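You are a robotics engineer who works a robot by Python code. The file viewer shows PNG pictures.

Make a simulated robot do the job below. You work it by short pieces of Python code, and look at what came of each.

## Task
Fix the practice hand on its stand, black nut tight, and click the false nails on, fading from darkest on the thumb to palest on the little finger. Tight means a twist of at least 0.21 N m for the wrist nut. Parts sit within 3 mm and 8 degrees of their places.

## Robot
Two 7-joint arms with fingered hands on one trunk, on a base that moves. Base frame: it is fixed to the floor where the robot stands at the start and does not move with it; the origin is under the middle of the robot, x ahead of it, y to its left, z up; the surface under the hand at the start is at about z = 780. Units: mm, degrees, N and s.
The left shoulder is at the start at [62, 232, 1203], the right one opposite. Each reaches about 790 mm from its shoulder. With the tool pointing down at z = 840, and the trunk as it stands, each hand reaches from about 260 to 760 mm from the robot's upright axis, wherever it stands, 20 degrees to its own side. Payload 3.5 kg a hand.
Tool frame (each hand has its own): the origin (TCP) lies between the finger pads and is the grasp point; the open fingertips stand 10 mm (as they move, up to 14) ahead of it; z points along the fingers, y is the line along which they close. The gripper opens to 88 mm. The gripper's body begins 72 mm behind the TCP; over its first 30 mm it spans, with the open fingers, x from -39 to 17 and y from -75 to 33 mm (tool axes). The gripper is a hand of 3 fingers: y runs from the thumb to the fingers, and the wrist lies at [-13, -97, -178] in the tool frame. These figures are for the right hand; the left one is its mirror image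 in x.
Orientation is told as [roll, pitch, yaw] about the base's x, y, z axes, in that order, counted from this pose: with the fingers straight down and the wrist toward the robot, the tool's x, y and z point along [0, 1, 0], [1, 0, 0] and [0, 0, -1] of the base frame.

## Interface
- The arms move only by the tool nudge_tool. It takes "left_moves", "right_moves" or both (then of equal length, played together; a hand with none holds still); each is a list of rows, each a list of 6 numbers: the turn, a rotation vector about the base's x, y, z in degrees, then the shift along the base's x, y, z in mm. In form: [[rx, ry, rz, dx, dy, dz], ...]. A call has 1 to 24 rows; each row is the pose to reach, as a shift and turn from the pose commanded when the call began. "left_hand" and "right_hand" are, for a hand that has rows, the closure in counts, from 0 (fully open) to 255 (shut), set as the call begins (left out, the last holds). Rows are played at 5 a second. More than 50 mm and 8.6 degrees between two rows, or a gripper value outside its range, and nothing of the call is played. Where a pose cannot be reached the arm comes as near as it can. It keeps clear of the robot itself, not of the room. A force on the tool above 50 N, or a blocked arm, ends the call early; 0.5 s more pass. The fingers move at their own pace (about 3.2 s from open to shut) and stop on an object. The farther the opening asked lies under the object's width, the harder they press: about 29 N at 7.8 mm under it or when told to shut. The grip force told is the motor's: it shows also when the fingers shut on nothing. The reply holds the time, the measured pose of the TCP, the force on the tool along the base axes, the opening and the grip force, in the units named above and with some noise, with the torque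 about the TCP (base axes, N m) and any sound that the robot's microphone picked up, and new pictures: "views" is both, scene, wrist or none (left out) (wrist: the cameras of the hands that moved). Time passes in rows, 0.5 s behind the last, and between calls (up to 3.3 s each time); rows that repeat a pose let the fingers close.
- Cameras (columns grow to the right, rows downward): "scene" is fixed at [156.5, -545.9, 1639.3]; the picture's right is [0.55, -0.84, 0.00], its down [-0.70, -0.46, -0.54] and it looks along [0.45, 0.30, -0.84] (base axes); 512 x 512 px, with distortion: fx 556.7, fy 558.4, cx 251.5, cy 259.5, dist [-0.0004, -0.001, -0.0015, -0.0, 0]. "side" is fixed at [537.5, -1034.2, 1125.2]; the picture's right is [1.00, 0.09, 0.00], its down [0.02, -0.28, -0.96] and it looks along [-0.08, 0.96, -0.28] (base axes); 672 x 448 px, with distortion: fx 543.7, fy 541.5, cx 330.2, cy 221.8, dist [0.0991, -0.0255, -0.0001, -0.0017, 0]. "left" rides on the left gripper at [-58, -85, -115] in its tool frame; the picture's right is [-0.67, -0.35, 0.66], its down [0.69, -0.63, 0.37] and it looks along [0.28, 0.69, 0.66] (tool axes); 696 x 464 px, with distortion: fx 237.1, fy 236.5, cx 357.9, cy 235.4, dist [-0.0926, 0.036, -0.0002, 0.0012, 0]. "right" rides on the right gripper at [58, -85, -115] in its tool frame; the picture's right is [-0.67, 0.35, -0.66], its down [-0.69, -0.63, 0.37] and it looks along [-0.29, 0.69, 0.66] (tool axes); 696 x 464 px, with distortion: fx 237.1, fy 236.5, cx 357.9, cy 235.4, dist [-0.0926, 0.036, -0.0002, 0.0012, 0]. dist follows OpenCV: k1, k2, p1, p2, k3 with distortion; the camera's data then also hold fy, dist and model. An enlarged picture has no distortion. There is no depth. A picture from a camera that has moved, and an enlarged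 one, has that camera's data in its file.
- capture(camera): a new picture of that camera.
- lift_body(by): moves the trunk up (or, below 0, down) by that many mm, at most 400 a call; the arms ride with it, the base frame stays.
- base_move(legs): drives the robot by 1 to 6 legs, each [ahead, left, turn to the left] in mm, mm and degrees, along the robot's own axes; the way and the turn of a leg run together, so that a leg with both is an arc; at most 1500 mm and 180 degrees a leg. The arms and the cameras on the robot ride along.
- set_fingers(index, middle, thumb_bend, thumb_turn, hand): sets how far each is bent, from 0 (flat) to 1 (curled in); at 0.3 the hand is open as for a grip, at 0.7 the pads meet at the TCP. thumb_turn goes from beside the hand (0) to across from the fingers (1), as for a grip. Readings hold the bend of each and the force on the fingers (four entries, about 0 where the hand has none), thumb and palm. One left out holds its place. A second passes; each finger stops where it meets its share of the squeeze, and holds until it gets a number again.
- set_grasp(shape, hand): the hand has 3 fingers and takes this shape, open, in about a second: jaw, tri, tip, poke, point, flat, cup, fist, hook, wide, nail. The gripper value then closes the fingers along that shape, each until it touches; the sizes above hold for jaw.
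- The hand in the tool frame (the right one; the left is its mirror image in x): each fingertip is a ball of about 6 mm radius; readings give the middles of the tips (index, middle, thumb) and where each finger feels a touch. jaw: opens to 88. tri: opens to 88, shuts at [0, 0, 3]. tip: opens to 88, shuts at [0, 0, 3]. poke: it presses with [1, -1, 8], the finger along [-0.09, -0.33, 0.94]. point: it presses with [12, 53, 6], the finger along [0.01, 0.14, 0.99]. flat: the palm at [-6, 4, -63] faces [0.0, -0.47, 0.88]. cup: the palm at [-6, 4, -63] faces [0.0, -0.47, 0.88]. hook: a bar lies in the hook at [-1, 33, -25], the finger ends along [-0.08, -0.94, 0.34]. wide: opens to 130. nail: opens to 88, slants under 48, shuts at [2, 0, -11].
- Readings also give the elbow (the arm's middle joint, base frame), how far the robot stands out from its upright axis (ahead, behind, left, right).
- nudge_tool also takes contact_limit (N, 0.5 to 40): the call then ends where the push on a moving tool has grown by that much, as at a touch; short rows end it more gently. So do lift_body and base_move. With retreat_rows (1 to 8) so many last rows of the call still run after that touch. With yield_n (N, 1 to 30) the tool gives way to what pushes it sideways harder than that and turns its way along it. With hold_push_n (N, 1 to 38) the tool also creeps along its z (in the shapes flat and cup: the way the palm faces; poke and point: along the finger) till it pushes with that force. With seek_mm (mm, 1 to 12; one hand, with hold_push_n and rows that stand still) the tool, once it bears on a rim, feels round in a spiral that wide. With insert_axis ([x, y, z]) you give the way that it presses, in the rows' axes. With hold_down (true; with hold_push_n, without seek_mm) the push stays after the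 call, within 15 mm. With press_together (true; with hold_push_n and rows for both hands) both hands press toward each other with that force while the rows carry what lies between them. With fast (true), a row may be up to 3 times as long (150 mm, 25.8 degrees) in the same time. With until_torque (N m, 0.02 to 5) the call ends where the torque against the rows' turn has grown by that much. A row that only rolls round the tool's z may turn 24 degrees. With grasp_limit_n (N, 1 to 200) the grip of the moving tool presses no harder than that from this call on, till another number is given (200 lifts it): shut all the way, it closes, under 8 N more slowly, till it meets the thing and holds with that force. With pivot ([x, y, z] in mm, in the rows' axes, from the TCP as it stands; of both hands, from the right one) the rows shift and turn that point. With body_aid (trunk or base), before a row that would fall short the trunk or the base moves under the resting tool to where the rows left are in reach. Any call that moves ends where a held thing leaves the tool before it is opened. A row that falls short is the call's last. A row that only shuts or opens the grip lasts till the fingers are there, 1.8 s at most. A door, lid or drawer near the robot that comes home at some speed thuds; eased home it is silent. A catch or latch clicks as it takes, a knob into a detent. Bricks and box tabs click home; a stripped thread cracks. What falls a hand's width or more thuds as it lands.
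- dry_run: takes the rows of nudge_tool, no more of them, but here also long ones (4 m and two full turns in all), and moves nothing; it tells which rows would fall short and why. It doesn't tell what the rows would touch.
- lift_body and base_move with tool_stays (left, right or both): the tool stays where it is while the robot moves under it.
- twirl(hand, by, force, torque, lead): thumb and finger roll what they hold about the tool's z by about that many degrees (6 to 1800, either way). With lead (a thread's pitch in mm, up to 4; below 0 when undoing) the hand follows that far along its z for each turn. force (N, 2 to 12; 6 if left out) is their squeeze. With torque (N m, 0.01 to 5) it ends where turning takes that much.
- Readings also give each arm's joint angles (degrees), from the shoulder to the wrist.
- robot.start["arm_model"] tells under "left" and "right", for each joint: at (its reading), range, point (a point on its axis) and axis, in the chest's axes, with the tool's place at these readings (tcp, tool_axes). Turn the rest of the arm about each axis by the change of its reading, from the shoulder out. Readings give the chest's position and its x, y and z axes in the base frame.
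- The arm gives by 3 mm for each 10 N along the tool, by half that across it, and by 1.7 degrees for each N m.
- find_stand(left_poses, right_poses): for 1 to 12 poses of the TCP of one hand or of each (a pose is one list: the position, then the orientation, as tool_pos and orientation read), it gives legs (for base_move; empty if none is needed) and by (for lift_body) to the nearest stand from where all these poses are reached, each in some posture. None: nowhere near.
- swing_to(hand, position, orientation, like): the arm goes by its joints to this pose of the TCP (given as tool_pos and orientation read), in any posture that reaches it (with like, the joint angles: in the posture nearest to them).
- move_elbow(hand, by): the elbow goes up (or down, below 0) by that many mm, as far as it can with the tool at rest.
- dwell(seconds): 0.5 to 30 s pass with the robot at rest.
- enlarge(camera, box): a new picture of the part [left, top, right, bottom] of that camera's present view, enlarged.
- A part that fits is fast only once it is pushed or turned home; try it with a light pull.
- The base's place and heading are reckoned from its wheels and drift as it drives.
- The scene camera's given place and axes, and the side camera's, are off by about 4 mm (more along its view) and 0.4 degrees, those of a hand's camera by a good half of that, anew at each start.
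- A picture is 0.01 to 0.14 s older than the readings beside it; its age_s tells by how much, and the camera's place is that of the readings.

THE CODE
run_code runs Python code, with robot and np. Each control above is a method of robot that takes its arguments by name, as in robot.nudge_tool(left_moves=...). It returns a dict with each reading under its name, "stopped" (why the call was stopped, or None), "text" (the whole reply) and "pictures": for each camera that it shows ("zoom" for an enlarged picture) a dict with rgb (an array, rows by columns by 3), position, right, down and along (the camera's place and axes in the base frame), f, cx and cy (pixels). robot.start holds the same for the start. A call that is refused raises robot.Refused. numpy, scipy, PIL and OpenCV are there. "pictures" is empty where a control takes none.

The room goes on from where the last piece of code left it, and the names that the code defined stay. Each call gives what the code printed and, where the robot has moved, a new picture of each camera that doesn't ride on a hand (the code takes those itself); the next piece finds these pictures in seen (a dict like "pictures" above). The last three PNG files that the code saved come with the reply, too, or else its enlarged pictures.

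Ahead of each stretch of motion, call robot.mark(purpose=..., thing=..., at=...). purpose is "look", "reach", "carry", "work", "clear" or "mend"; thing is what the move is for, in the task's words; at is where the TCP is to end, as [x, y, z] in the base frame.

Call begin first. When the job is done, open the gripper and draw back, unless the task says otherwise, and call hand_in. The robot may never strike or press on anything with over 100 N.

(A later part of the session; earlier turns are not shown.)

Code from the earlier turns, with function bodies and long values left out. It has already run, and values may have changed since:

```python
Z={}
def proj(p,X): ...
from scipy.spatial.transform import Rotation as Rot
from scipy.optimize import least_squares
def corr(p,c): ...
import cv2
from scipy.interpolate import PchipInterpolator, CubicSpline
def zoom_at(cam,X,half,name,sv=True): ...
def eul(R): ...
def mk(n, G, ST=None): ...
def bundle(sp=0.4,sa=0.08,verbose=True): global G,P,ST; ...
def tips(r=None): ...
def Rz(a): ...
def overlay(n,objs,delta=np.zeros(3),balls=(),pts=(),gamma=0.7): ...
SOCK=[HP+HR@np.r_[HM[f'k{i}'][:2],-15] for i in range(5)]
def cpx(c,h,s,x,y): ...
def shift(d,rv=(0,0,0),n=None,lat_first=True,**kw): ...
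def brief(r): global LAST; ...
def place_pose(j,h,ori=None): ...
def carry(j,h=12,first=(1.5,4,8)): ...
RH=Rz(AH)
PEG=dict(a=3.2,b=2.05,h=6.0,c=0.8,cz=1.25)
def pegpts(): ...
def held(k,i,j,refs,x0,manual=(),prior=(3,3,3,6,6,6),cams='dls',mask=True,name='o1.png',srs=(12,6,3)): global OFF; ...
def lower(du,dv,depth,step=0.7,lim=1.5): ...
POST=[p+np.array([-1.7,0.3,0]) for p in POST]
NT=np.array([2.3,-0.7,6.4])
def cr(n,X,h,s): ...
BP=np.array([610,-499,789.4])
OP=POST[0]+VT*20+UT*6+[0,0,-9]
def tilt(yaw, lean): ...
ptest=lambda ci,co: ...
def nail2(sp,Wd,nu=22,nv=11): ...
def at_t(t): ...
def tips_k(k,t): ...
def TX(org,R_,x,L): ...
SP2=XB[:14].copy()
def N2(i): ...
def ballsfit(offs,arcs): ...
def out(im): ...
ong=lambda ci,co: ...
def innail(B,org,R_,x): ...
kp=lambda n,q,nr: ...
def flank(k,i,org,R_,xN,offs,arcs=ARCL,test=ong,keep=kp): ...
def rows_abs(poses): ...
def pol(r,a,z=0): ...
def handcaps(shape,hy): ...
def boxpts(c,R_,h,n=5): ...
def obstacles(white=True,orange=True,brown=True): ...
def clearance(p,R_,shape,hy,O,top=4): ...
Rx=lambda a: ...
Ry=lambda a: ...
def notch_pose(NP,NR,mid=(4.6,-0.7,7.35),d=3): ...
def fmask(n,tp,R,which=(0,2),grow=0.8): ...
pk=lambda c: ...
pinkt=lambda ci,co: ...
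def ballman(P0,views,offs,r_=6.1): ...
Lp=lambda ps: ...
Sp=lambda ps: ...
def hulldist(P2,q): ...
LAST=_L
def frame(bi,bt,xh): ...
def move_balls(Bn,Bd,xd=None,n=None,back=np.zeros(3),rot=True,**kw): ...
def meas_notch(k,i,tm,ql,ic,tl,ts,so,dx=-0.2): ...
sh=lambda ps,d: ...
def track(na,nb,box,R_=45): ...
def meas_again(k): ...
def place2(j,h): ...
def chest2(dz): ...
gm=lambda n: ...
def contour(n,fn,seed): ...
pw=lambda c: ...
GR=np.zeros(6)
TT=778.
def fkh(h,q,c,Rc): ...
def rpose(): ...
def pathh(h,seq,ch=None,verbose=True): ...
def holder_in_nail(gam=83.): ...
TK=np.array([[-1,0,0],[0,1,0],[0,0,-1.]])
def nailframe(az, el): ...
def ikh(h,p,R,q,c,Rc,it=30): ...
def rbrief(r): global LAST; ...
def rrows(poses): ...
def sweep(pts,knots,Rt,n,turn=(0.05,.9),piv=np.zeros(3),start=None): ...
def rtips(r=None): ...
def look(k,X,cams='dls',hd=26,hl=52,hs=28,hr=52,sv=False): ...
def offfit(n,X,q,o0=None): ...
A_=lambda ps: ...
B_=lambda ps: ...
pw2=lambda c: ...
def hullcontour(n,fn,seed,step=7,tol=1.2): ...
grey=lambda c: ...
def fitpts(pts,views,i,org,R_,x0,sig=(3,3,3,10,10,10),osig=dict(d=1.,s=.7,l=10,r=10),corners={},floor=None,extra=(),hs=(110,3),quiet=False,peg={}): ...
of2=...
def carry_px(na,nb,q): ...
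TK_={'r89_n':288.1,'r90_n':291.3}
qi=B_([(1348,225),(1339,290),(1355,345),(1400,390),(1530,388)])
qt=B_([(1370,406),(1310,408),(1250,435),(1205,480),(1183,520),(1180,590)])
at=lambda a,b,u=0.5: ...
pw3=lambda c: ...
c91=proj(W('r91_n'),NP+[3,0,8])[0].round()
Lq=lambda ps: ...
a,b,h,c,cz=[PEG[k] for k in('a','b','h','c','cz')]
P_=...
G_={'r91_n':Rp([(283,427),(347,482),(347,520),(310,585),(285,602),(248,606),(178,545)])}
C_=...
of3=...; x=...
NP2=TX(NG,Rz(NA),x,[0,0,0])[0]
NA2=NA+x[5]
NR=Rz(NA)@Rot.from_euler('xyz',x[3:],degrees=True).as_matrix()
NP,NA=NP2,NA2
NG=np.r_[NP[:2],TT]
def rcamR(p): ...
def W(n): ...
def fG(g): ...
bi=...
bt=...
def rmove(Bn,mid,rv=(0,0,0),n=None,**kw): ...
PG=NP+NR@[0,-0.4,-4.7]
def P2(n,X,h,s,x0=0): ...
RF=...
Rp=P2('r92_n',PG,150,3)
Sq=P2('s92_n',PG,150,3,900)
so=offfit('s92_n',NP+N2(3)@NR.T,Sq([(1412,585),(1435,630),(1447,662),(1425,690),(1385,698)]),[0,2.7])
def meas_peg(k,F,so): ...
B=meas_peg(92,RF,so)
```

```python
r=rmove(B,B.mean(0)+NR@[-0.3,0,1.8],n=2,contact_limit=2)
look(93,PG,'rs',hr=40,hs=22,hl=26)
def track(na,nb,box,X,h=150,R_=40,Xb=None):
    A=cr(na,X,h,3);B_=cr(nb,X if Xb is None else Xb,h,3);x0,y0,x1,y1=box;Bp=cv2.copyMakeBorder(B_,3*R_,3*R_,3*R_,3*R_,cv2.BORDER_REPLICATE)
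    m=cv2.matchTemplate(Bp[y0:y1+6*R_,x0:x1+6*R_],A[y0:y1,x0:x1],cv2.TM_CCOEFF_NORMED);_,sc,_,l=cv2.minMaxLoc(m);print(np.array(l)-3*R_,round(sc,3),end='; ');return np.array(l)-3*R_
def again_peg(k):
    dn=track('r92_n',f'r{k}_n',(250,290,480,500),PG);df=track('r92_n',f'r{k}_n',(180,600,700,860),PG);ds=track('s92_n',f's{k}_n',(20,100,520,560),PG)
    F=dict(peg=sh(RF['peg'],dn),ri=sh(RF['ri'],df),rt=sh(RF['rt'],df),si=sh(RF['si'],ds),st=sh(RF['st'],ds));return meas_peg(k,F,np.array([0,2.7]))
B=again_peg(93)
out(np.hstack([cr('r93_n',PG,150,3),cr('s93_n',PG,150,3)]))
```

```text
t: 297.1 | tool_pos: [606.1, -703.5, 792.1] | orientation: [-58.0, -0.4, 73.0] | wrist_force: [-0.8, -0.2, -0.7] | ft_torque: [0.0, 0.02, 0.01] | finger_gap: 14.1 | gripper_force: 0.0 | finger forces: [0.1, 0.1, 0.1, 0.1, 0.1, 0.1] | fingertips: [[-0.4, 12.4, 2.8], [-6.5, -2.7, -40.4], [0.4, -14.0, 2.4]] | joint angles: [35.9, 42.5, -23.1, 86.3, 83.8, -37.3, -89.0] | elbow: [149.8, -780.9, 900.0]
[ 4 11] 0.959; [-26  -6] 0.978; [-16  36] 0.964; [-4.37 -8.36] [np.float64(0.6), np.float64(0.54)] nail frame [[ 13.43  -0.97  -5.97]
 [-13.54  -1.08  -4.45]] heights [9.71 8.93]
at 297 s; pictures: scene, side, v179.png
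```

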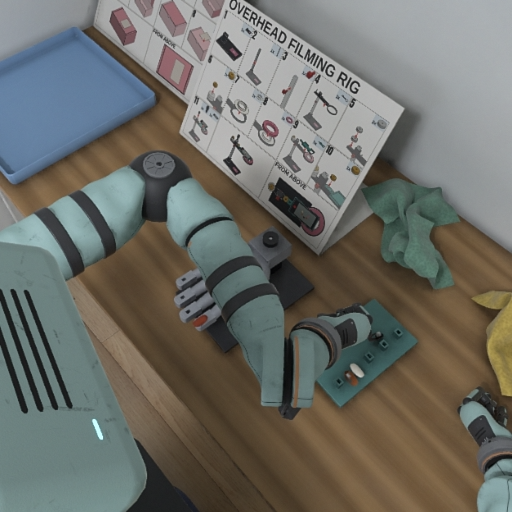

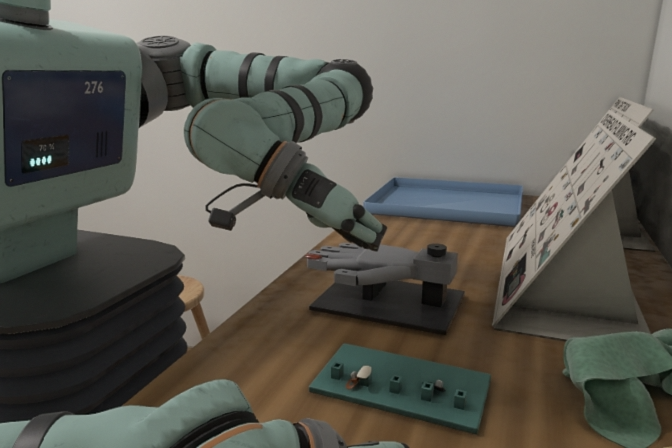

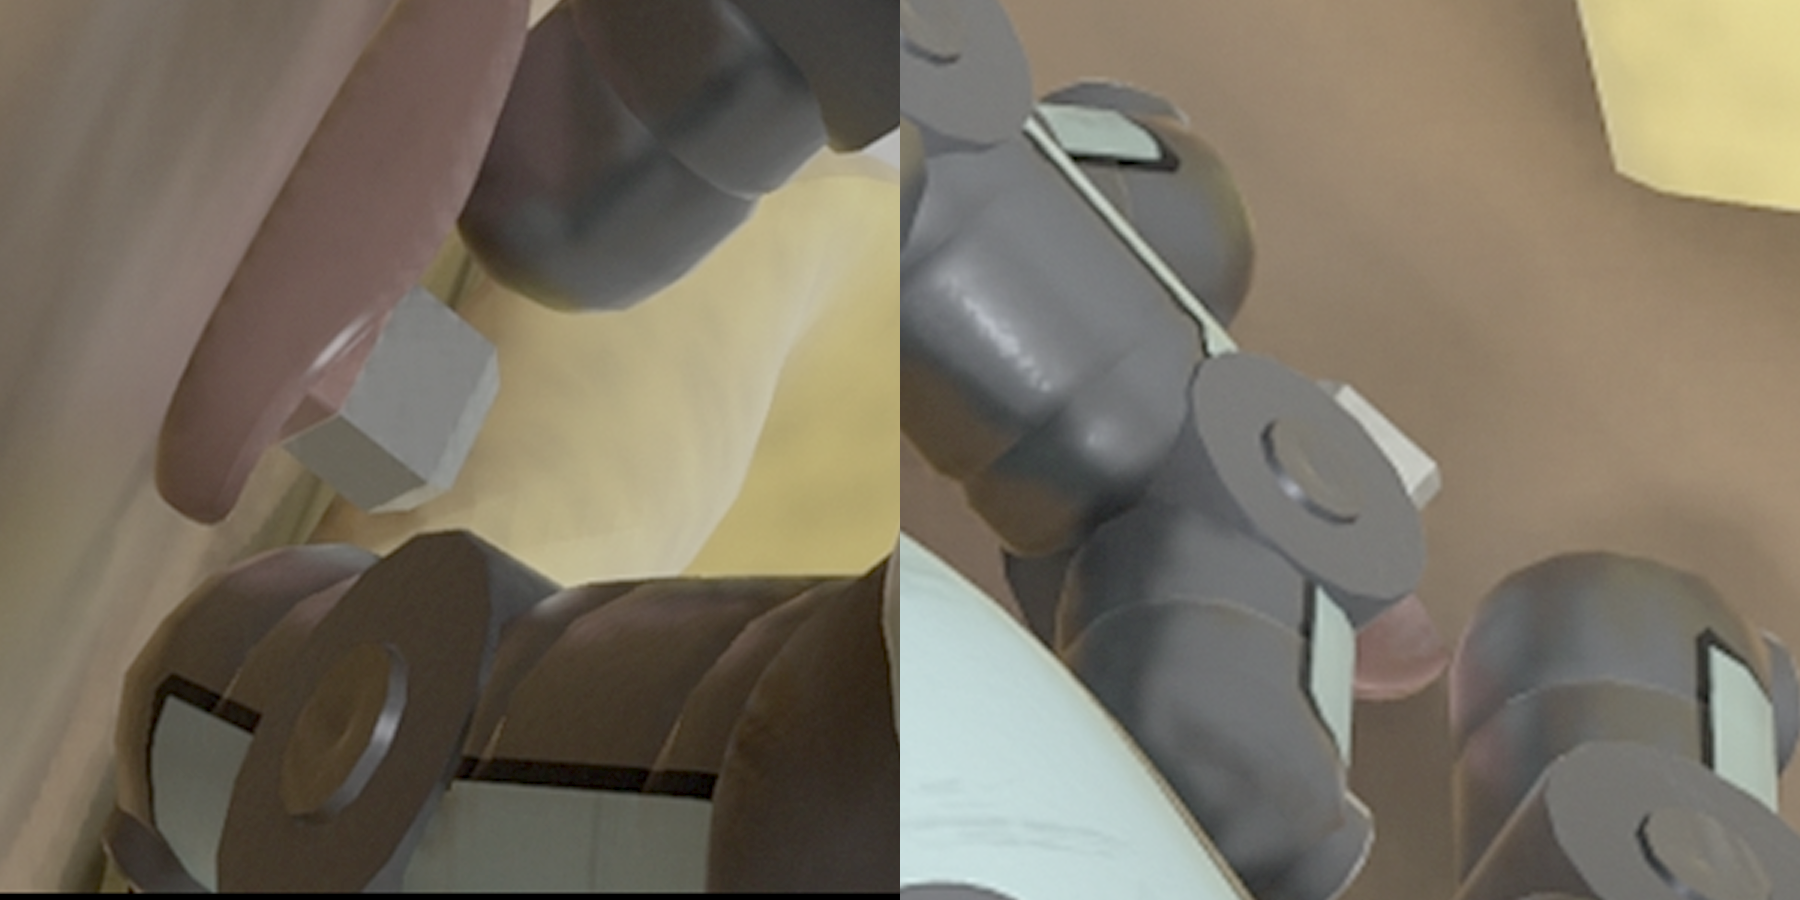

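```python
r=rmove(B,B.mean(0)+NR@[0,0.4,0.7],n=2,right_hand=226)
look(94,PG,'rs',hr=40,hs=22,hl=26)
def again_peg(k):
    a,b,c,d=f'r92_n',f'r{k}_n','s92_n',f's{k}_n'
    F=dict(peg=sh(RF['peg'],track(a,b,(250,330,470,500),PG)),ri=sh(RF['ri'],track(a,b,(600,30,850,300),PG)),rt=sh(RF['rt'],track(a,b,(160,620,330,860),PG)),si=sh(RF['si'],track(c,d,(200,40,380,200),PG)),st=sh(RF['st'],track(c,d,(640,500,890,720),PG)))
    return meas_peg(k,F,np.array([0,2.7]))
B=again_peg(94)
out(np.hstack([cr('r94_n',PG,150,3),cr('s94_n',PG,150,3)]))
```

```text
t: 298.2 | tool_pos: [604.3, -705.8, 790.3] | orientation: [-58.0, -0.4, 73.0] | wrist_force: [0.2, -1.1, 0.1] | ft_torque: [-0.02, 0.01, -0.03] | finger_gap: 9.0 | gripper_force: 0.0 | finger forces: [0.3, 0.0, 0.0, 0.0, 0.1, 0.0] | fingertips: [[0.1, 11.6, 4.2], [-7.0, -2.8, -38.5], [0.0, -12.0, 3.4]] | touch: [[5.7, 11.1, 4.0], -, -] | joint angles: [35.7, 42.5, -23.0, 86.1, 84.1, -37.2, -89.5] | elbow: [147.0, -781.4, 903.3]
[ 28 -34] 0.891; [-87  32] 0.993; [-31 -68] 0.955; [ 29 104] 0.96; [-65  21] 0.986; [  4.17 -23.74] [np.float64(0.84), np.float64(0.81)] nail frame [[  9.5    0.03  -4.32]
 [-12.43  -0.17  -3.3 ]] heights [7.87 7.47]
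at 298 s; pictures: scene, side, v180.png
```

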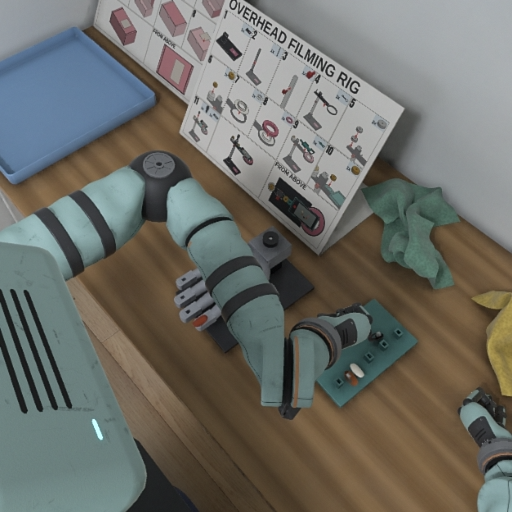

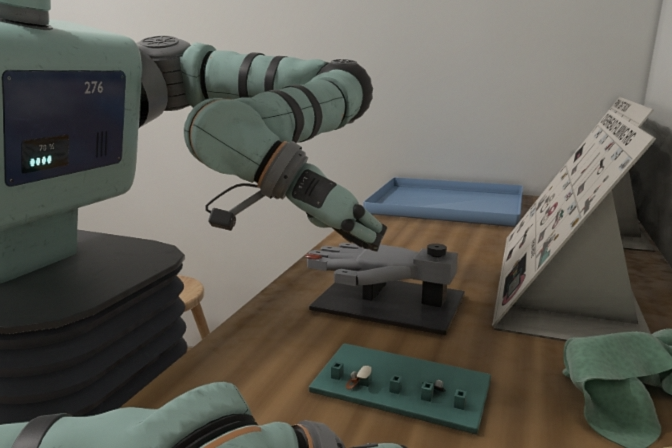

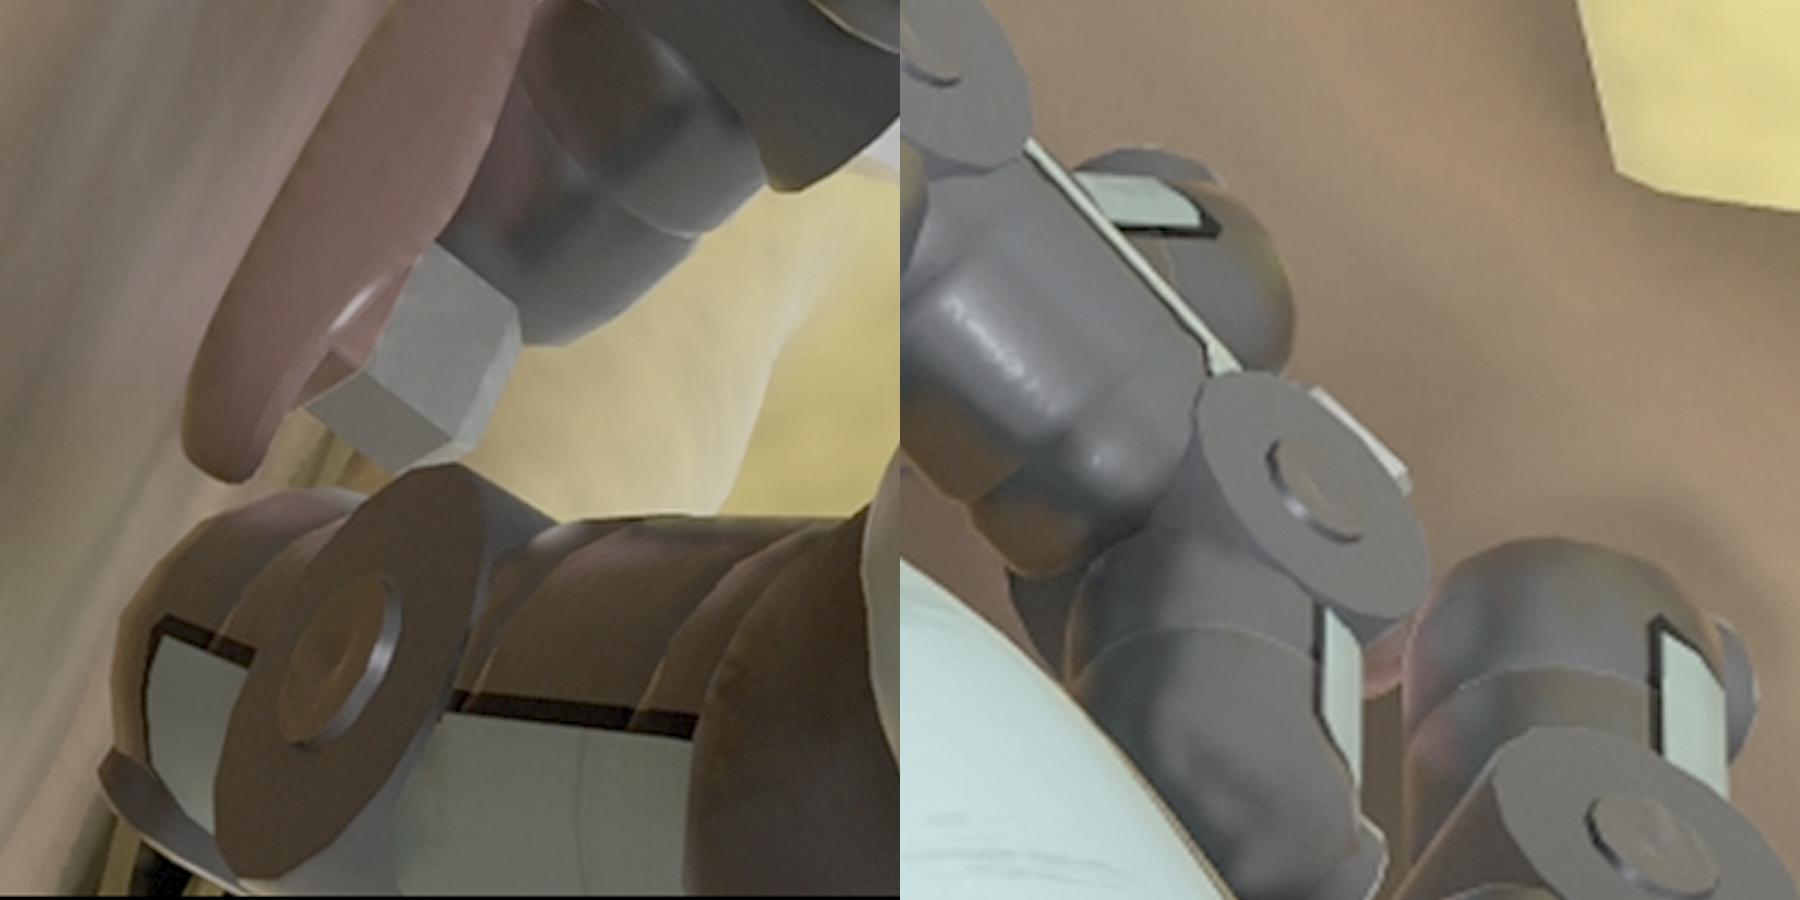

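```python
r=robot.nudge_tool(right_moves=[[0]*6],right_hand=255,grasp_limit_n=4);rbrief(r)
look(95,PG,'rs',hr=40,hs=22,hl=26)
out(np.hstack([cr('r95_n',PG,150,3),cr('s95_n',PG,150,3)]))
ff=r['right_finger forces'];tp=np.array(r['right_fingertips'])
if min(ff[0],ff[4])>1.5 and 13<tp[0,1]-tp[2,1]<18.5:
    r=robot.nudge_tool(right_moves=[[0,0,0,0,0,1.5],[0,0,0,0,0,4.5]]);rbrief(r)
    look(96,PG,'rs',hr=40,hs=22,hl=26);out(np.hstack([cr('r96_n',PG,150,3),cr('s96_n',PG,150,3)]))
```

```text
t: 299.3 | tool_pos: [604.4, -705.7, 790.7] | orientation: [-58.0, -0.4, 73.0] | wrist_force: [0.0, 0.1, 0.0] | mean force: [0.02, 0.2, 0.99] | ft_torque: [0.0, 0.01, -0.02] | finger_gap: 1.3 | gripper_force: 3.3 | finger forces: [3.3, 0.1, 0.1, 0.2, 3.5, 0.1] | fingertips: [[0.7, 7.1, 4.7], [-7.5, -3.1, -43.4], [0.6, -8.8, 2.9]] | touch: [[1.7, 3.2, 3.9], -, [0.8, -4.5, 2.8]] | joint angles: [35.7, 42.5, -23.0, 86.2, 84.1, -37.3, -89.5] | elbow: [147.0, -781.4, 903.3]
t: 300.0 | tool_pos: [604.3, -705.7, 795.4] | orientation: [-57.9, -0.3, 73.0] | wrist_force: [0.3, -0.6, -0.2] | ft_torque: [0.0, -0.01, -0.01] | finger_gap: 3.2 | gripper_force: 2.6 | finger forces: [3.0, 0.1, 0.0, 0.0, 2.8, 0.1] | fingertips: [[0.4, 8.1, 3.4], [-7.6, -2.4, -44.5], [-0.2, -7.2, 1.4]] | touch: [[0.6, 4.2, 2.9], -, [0.9, -2.6, 2.5]] | joint angles: [35.8, 43.0, -22.9, 86.9, 83.9, -37.6, -88.4] | elbow: [149.4, -781.5, 903.1]
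at 300 s; pictures: scene, side, v181.png, v182.png
```

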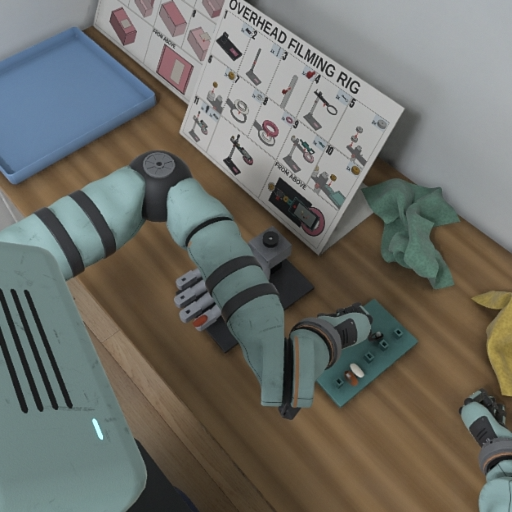

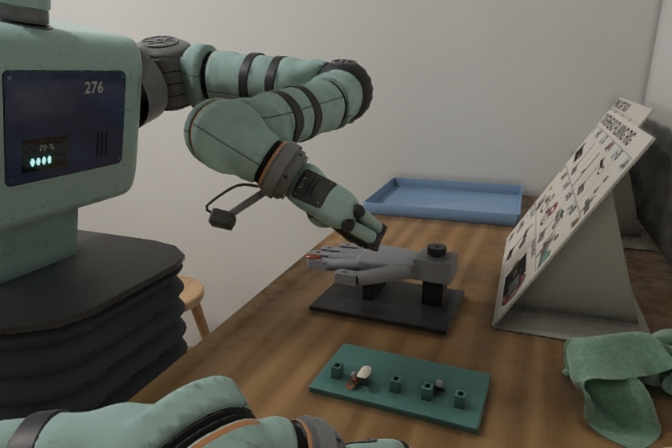

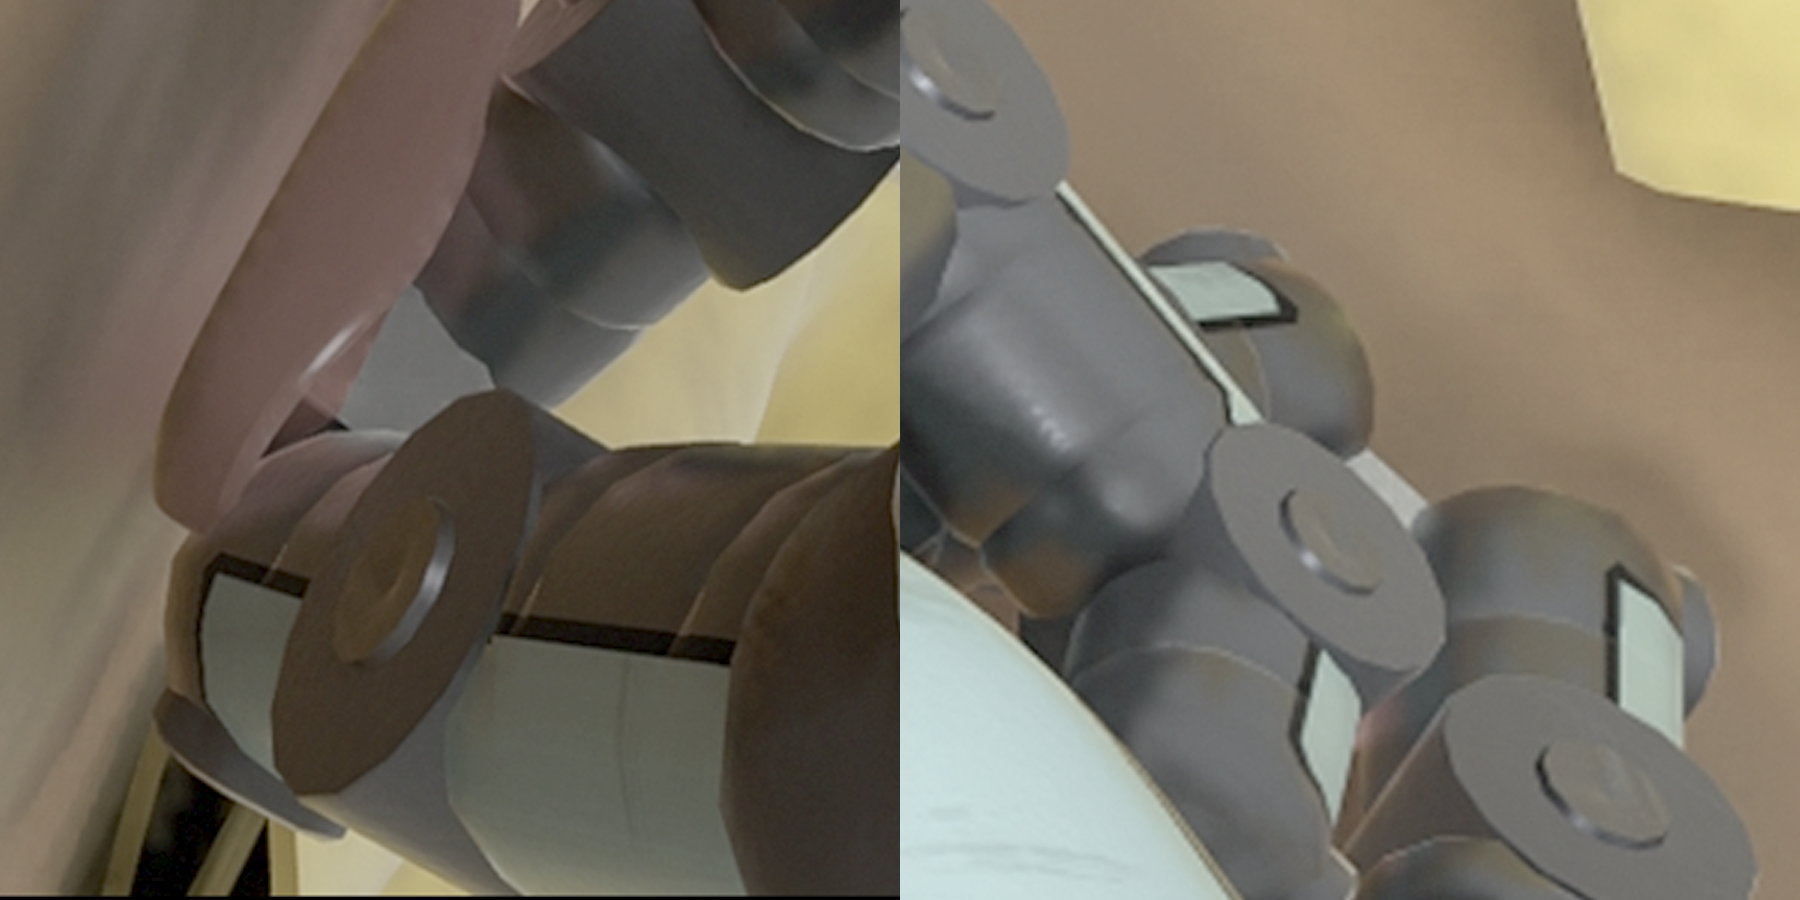

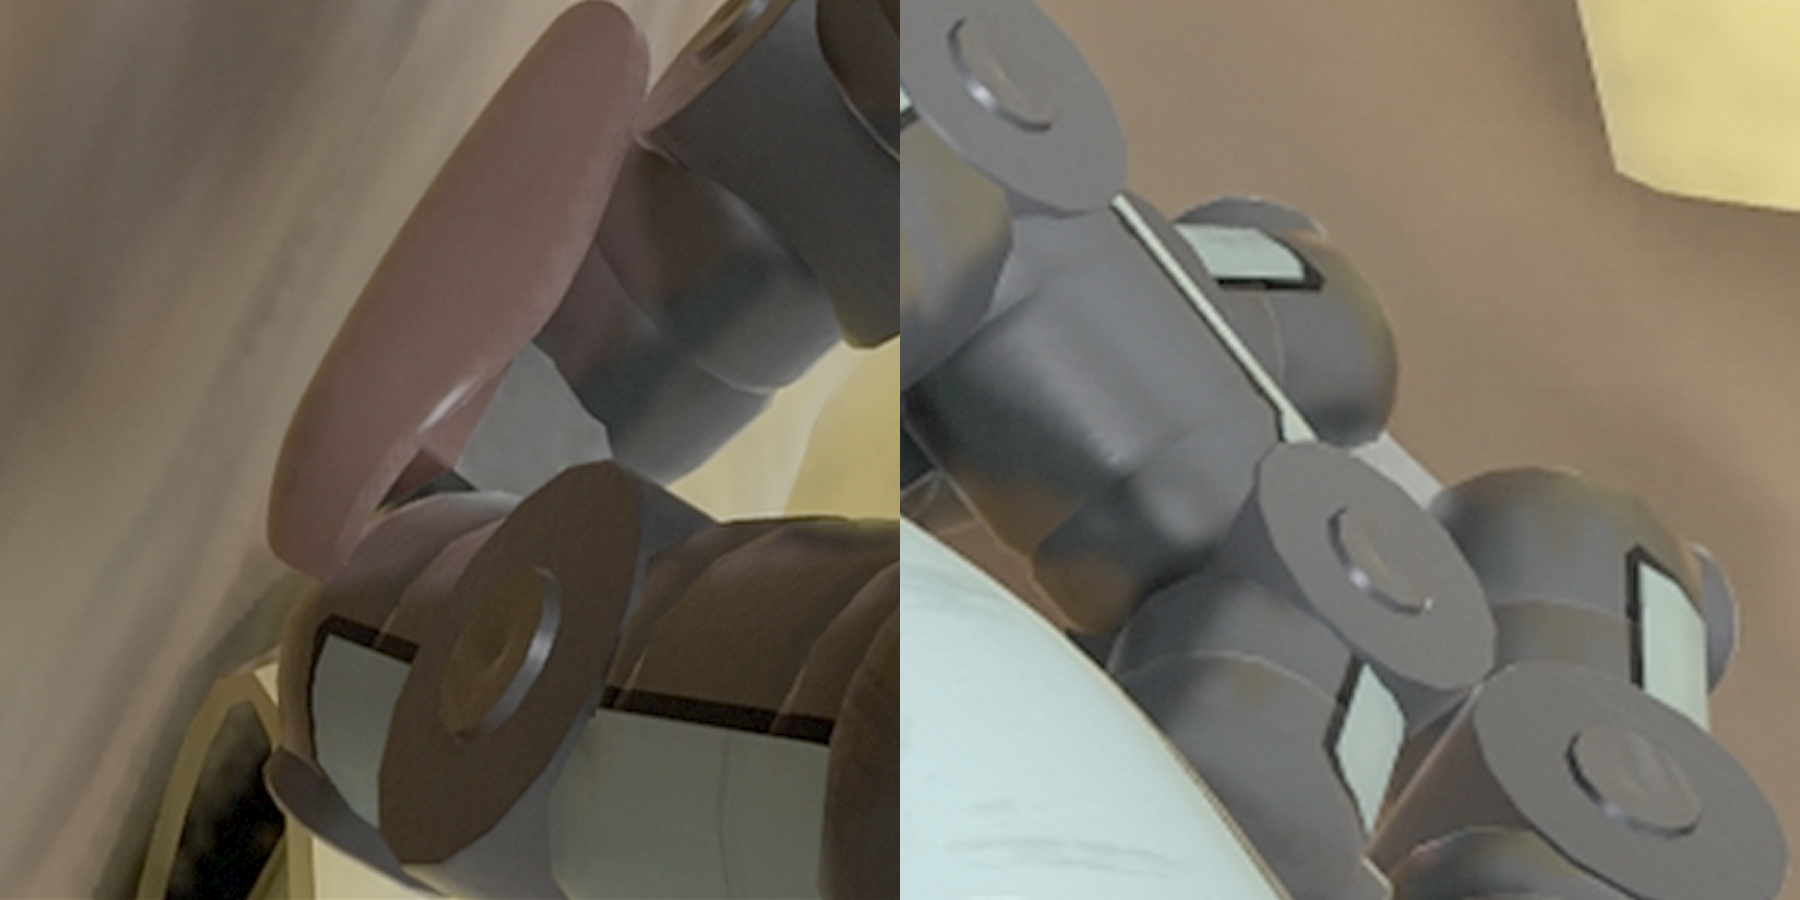

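```python
p,R=rpose();RNH=R.T@NR;RBc=np.array([0.3,0,2.8]);NTH=RBc-RNH@[0,0,-4.1];print(RNH.round(2))
def nailup(az,el=0,rho=90): return nailframe(az,el)@Ry(rho)
def rpath(HO,N_,n=24):
    p0,R0_=rpose();Rt=N_@RNH.T;Rm=nailframe(35,30)@Ry(-5)@RNH.T;from scipy.spatial.transform import RotationSpline
    sp=RotationSpline([0,.47,1],Rot.from_matrix([R0_,Rm,Rt]));n0=p0+R0_@NTH
    fi=PchipInterpolator([0,.1,.4,1],np.array([n0,n0+[-3,3,28],np.r_[(n0*.6+HO*.4)[:2],HO[2]],HO]));ps=[]
    tt=np.linspace(0,1,400);Rs=sp(tt);cum=np.r_[0,np.cumsum((Rs[1:]*Rs[:-1].inv()).magnitude())]
    for t in np.linspace(0,1,n+1)[1:]:
        e=.8*t+.2*(3*t*t-2*t**3);R_=sp(np.interp(e*cum[-1],cum,tt)).as_matrix();ps.append((fi(e)-R_@NTH,R_))
    print('turn',np.degrees(cum[-1]));return ps
HO=np.array([500,-560,872.])
for az,el,rho in((10,12,90),(10,12,70),(25,12,80)):
    N_=nailup(az,el,rho);print('==',az,el,rho,N_.T.round(2).tolist(),eul(N_@TK));ps=rpath(HO,N_)
    pathh('right',[(str(i),*ps[i]) for i in(5,11,17,23)]);pathh('left',[('take',HO+N_[:,2]*8,N_@TK),('place',SOCK[3]+[0,0,15],tilt(-108,0))])
    print(robot.dry_run(right_moves=rrows(ps),left_moves=rows_abs(sweep([HO+N_[:,2]*60,HO+N_[:,2]*8],[0,.8,1],N_@TK,24,turn=(0,.7))))['text'])
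```

```text
[[ 0.05 -0.1   0.99]
 [ 1.    0.04 -0.05]
 [-0.03  0.99  0.1 ]]
== 10 12 90 [[0.17, -0.98, 0.0], [0.96, 0.17, -0.21], [0.2, 0.04, 0.98]] [-0. 12. 10.]
turn 182.06143364981287
5            [ 38.  41. -12.  78. 126. -57. -81.] err 0 mg 38 turn 42 elb [ 162. -779.  904.] wr [ 446. -813.  924.]
11           [ 24.  24.   1.  89. 130. -49. -58.] err 0 mg 34 turn 48 elb [ 114. -705.  831.] wr [ 394. -763.  860.]
17           [  8.  15. -14. 110. 112.   8. -45.] err 0 mg 34 turn 49 elb [  37. -641.  801.] wr [ 322. -622.  835.]
23           [  3.  -3. -25. 120. 109.  51. -59.] err 0 mg 20 turn 42 elb [  30. -539.  795.] wr [ 302. -502.  880.]
take         [ 102.   11.  -79.   72.  103. -112.  145.] err 0 mg 27 turn 77 elb [ 450. -271. 1102.] wr [ 443. -557. 1074.]
place        [ 48.  84. -46. 122. 130. -65. -37.] err 0 mg 22 turn 118 elb [ 364.  128. 1082.] wr [ 509. -116. 1035.]
every row is in reach
left fingertips at the last pose, as now bent (base frame): [[507.0, -563.0, 891.0], [506.0, -552.0, 923.0], [497.0, -563.0, 894.0]]
right fingertips at the last pose, as now bent (base frame): [[501.0, -567.0, 868.0], [452.0, -566.0, 865.0], [497.0, -552.0, 868.0]]
== 10 12 70 [[0.23, -0.91, 0.33], [0.96, 0.17, -0.21], [0.13, 0.37, 0.92]] [-20.  12.  10.]
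turn 163.29715820771622
5            [ 37.  43. -14.  81. 122. -54. -81.] err 0 mg 42 turn 38 elb [ 158. -785.  908.] wr [ 443. -806.  931.]
11           [ 26.  28.  -1.  88. 131. -52. -61.] err 0 mg 33 turn 43 elb [ 121. -723.  843.] wr [ 402. -773.  873.]
17           [  8.   7.  -4. 107. 111. -15. -50.] err 0 mg 30 turn 44 elb [  46. -606.  795.] wr [ 328. -646.  830.]
23           [ -0.  -5. -20. 116. 101.  30. -56.] err 0 mg 18 turn 38 elb [  17. -529.  797.] wr [ 299. -519.  851.]
take         [  87.   18.  -67.   92.   81. -110.  156.] err 0 mg 16 turn 90 elb [ 467. -212. 1039.] wr [ 429. -496. 1059.]
place        [ 44.  82. -40. 122. 129. -69. -34.] err 0 mg 22 turn 121 elb [ 362.  128. 1068.] wr [ 509. -116. 1035.]
every row is in reach
left fingertips at the last pose, as now bent (base frame): [[506.0, -556.0, 891.0], [502.0, -536.0, 918.0], [496.0, -556.0, 893.0]]
right fingertips at the last pose, as now bent (base frame): [[502.0, -568.0, 870.0], [453.0, -571.0, 866.0], [496.0, -554.0, 865.0]]
== 25 12 80 [[0.45, -0.88, 0.17], [0.89, 0.41, -0.21], [0.11, 0.24, 0.96]] [-10.  12.  25.]
turn 165.19318506906563
5            [ 37.  42. -13.  81. 123. -53. -82.] err 0 mg 41 turn 38 elb [ 156. -782.  905.] wr [ 442. -806.  928.]
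11           [ 26.  28.  -1.  88. 132. -52. -60.] err 0 mg 32 turn 44 elb [ 122. -723.  844.] wr [ 403. -774.  873.]
17           [ 11.  20. -10. 107. 110. -10. -35.] err 0 mg 37 turn 44 elb [  47. -671.  810.] wr [ 333. -666.  841.]
23           [  9.  23. -29. 121. 122.  44. -50.] err 0 mg 23 turn 38 elb [  35. -674.  811.] wr [ 294. -563.  865.]
take         [ 108.   14.  -89.   79.  105. -102.  166.] err 0 mg 6 turn 94 elb [ 453. -265. 1136.] wr [ 429. -544. 1069.]
place        [ 70.  90. -74. 123. 135. -53. -47.] err 0 mg 21 turn 134 elb [ 375.  119. 1133.] wr [ 509. -116. 1035.]
every row is in reach
left fingertips at the last pose, as now bent (base frame): [[506.0, -557.0, 891.0], [500.0, -543.0, 921.0], [497.0, -561.0, 894.0]]
right fingertips at the last pose, as now bent (base frame): [[503.0, -567.0, 869.0], [456.0, -581.0, 865.0], [495.0, -554.0, 866.0]]
at 300 s; pictures: scene, side
```

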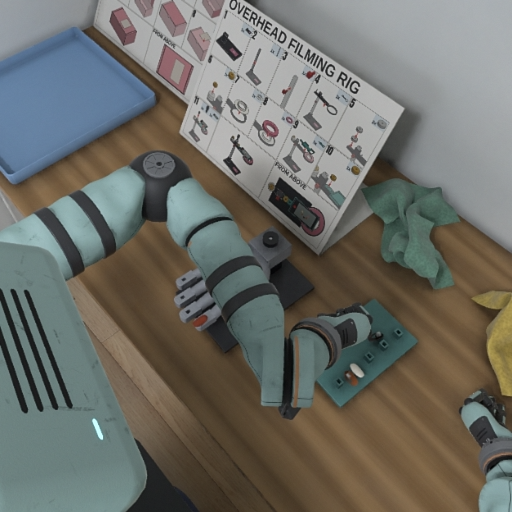

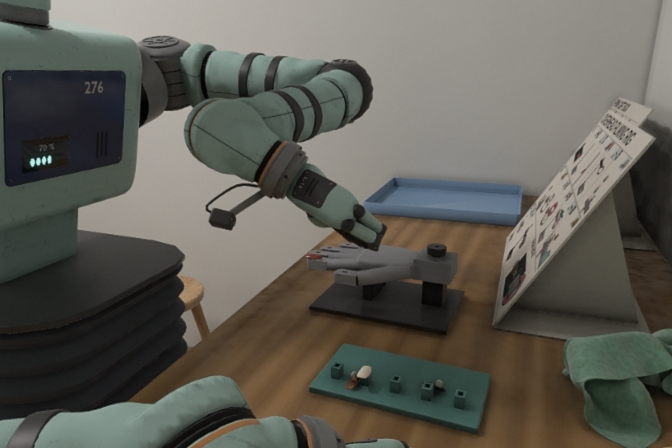

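```python
import inspect
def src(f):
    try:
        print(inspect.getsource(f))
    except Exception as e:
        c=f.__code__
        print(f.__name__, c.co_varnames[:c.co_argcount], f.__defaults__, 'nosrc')
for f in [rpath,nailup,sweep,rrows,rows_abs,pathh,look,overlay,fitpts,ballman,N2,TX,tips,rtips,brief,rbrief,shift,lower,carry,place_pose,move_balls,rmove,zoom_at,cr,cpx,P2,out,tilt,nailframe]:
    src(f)
print(RNH,NTH,TK,HO,NT)
print(SOCK,RH,POST)
print(BP,OP,OFF,GR)
print(SP2)
```

```text
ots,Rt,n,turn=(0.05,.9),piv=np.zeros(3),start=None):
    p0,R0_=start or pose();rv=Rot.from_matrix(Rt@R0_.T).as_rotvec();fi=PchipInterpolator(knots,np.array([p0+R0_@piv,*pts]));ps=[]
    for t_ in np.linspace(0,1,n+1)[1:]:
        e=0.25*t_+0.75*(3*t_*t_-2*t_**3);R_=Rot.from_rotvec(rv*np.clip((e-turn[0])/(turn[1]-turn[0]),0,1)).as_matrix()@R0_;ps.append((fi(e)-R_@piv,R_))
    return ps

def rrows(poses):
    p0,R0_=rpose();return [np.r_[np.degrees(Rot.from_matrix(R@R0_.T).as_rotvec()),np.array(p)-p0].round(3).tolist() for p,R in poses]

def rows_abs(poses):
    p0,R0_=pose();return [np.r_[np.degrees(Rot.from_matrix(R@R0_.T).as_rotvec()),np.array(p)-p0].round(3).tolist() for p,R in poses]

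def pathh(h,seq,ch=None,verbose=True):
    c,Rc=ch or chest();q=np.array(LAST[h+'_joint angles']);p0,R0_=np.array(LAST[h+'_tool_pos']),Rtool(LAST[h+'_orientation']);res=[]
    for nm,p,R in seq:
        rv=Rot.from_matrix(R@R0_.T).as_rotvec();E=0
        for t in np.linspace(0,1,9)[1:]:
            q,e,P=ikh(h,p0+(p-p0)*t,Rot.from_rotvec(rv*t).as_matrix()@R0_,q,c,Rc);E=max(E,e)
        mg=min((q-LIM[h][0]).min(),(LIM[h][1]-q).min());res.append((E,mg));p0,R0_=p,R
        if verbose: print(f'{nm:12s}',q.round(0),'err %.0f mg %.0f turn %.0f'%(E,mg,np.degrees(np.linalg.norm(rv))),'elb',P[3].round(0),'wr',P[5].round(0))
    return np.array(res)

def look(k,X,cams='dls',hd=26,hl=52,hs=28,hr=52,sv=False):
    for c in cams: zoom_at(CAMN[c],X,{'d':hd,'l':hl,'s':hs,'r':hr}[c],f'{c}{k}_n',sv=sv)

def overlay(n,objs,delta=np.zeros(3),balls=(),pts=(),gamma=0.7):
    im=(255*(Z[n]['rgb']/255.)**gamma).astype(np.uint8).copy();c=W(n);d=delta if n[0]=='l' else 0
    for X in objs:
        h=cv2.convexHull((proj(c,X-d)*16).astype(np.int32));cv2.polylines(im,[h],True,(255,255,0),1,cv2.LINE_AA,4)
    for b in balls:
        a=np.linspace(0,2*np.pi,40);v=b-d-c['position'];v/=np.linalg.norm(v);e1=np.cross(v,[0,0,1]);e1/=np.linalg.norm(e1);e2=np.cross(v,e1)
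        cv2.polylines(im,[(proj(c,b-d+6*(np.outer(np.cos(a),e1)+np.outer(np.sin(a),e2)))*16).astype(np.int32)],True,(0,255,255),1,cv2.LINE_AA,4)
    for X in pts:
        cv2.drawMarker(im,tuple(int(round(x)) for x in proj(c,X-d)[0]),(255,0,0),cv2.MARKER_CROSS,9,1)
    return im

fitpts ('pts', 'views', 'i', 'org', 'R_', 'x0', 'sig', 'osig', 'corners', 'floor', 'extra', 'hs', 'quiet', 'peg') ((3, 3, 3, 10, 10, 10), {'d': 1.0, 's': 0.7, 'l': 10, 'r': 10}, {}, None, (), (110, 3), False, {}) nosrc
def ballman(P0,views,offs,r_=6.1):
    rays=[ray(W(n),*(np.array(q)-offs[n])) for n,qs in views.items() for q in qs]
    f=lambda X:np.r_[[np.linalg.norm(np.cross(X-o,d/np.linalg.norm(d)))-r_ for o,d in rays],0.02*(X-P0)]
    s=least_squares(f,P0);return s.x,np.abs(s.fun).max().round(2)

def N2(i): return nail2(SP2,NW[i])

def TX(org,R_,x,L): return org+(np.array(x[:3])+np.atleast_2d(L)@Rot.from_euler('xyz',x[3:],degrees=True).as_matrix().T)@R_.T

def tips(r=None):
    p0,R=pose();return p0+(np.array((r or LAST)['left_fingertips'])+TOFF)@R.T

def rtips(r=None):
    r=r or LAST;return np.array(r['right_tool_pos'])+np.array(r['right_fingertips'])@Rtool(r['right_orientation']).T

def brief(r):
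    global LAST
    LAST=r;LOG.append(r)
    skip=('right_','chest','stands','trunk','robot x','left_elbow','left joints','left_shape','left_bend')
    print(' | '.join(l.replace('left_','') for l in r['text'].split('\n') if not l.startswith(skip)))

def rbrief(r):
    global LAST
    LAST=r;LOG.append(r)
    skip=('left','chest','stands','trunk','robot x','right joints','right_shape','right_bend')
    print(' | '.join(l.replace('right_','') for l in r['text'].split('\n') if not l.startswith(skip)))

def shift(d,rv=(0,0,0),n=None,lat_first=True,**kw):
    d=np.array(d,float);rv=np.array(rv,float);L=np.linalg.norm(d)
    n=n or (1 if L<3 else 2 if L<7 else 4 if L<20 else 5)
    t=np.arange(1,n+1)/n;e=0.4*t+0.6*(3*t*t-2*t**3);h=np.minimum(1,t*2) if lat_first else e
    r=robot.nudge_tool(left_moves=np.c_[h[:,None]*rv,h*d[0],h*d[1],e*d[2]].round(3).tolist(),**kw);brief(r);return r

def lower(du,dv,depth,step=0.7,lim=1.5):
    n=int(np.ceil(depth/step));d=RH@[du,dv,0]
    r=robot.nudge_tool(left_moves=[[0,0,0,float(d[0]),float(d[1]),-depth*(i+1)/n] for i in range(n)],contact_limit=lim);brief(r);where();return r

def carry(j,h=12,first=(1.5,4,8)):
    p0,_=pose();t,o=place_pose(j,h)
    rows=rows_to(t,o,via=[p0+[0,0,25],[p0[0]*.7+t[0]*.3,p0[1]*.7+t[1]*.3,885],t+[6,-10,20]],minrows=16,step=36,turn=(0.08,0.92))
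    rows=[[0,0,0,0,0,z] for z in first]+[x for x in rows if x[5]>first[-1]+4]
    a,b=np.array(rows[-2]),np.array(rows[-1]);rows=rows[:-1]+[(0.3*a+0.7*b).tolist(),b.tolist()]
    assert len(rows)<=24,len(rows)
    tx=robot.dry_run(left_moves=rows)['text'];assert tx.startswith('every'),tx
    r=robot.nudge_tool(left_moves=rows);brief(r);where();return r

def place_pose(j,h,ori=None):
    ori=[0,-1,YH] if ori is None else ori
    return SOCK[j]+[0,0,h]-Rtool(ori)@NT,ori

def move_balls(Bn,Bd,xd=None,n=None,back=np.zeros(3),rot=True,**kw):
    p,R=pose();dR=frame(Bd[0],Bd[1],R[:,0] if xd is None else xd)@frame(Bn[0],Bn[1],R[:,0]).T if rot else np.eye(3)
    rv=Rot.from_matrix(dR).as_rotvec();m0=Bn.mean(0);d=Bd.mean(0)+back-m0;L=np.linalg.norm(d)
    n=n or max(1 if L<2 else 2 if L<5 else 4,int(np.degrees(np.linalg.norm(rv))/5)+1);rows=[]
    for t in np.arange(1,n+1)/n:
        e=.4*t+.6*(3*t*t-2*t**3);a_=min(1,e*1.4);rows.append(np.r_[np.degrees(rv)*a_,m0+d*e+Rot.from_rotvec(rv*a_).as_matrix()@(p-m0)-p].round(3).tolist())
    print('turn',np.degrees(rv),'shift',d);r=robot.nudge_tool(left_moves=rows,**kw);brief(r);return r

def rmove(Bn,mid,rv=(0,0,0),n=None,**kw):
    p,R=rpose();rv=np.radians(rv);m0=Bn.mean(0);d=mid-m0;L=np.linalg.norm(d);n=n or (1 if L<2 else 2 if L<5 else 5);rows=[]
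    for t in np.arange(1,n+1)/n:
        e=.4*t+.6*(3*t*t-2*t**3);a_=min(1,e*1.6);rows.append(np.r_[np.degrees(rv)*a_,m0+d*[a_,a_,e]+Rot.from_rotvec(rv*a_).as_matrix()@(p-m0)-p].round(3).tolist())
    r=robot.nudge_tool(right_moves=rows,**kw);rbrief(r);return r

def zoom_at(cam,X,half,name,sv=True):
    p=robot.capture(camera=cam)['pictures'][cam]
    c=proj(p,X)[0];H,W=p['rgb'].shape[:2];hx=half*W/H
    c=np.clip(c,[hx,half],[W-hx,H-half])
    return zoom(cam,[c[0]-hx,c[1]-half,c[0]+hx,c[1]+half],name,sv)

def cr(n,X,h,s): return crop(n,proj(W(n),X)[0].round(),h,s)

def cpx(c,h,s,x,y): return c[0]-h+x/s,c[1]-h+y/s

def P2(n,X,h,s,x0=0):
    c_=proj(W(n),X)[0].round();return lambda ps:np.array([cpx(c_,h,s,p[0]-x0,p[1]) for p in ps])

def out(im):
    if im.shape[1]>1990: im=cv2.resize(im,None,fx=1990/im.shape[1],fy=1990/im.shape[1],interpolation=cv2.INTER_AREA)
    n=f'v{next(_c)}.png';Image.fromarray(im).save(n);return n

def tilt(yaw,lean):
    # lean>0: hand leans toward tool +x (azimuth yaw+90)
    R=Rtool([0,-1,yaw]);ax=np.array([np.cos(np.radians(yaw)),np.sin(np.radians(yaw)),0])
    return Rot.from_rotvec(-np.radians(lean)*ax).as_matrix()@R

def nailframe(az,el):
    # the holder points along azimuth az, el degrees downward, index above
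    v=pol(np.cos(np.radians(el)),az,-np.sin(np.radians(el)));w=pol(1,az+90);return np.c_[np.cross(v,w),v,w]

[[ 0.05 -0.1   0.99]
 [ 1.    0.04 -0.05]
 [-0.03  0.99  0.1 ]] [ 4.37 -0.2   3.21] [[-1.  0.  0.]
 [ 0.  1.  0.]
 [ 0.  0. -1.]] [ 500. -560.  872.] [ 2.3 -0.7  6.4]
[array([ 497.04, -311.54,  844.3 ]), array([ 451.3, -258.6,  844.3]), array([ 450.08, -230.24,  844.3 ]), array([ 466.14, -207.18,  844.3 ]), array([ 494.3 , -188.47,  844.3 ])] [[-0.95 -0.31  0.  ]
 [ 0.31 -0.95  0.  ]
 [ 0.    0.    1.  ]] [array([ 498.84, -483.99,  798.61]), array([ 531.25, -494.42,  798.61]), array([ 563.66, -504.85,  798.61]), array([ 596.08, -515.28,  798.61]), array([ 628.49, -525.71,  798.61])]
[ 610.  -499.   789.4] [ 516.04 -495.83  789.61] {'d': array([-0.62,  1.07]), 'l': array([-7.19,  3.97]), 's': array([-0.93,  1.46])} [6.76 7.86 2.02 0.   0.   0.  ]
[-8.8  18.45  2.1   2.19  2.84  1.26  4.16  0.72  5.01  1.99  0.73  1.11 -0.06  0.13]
at 300 s; pictures: none, as the robot has not moved
```

```python
a=robot.capture(camera='scene')['pictures']['scene']['rgb'];b=robot.capture(camera='side')['pictures']['side']['rgb']
out(cv2.resize(a,None,fx=2,fy=2,interpolation=cv2.INTER_CUBIC));out(cv2.resize(b,None,fx=2,fy=2,interpolation=cv2.INTER_CUBIC))
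print(LAST['text'])
```

```text
t: 300.0
left_tool_pos: [535.0, -443.6, 929.6]
left_orientation: [47.3, -3.5, -46.9]
left_wrist_force: [0.2, 0.0, 0.0]
left_ft_torque: [-0.03, -0.01, 0.02]
left_finger_gap: 0.1
left_gripper_force: 1.7
left_shape: nail
left_bend: [0.76, 0.95, 0.53, 1.0]
left_finger forces: [0.0, 0.1, 0.0, 0.1, 0.0, 0.0]
left_fingertips: [[-2.5, 2.9, -11.0], [6.8, -1.9, -43.3], [-1.5, -6.4, -11.6]]
left_joint angles: [95.1, 27.2, -80.4, 110.7, 79.8, -136.7, 102.0]
left_elbow: [479.7, -185.4, 1094.1]
right_tool_pos: [604.3, -705.7, 795.4]
right_orientation: [-57.9, -0.3, 73.0]
right_wrist_force: [0.3, -0.6, -0.2]
right_ft_torque: [0.0, -0.01, -0.01]
right_finger_gap: 3.2
right_gripper_force: 2.6
right_shape: tip
right_bend: [0.68, 0.96, 0.69, 1.0]
right_finger forces: [3.0, 0.1, 0.0, 0.0, 2.8, 0.1]
right_fingertips: [[0.4, 8.1, 3.4], [-7.6, -2.4, -44.5], [-0.2, -7.2, 1.4]]
right_touch: [[0.6, 4.2, 2.9], -, [0.9, -2.6, 2.5]]
right_joint angles: [35.8, 43.0, -22.9, 86.9, 83.9, -37.6, -88.4]
right_elbow: [149.4, -781.5, 903.1]
right joints allow a turn about the tool's z of: [90.0, -280.0]
trunk travel left (down, up): [-182.0, 273.0]
robot x, y, heading: [36.9, -320.5, -15.2]
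stands out: [660.0, 256.0, 316.0, 494.0]
chest position: [68.3, -331.0, 1102.2]
chest axes: [[0.9461, -0.2559, -0.1986], [0.2614, 0.9652, 0.0011], [0.1914, -0.053, 0.9801]]
at 300 s; pictures: v183.png, v184.png
```

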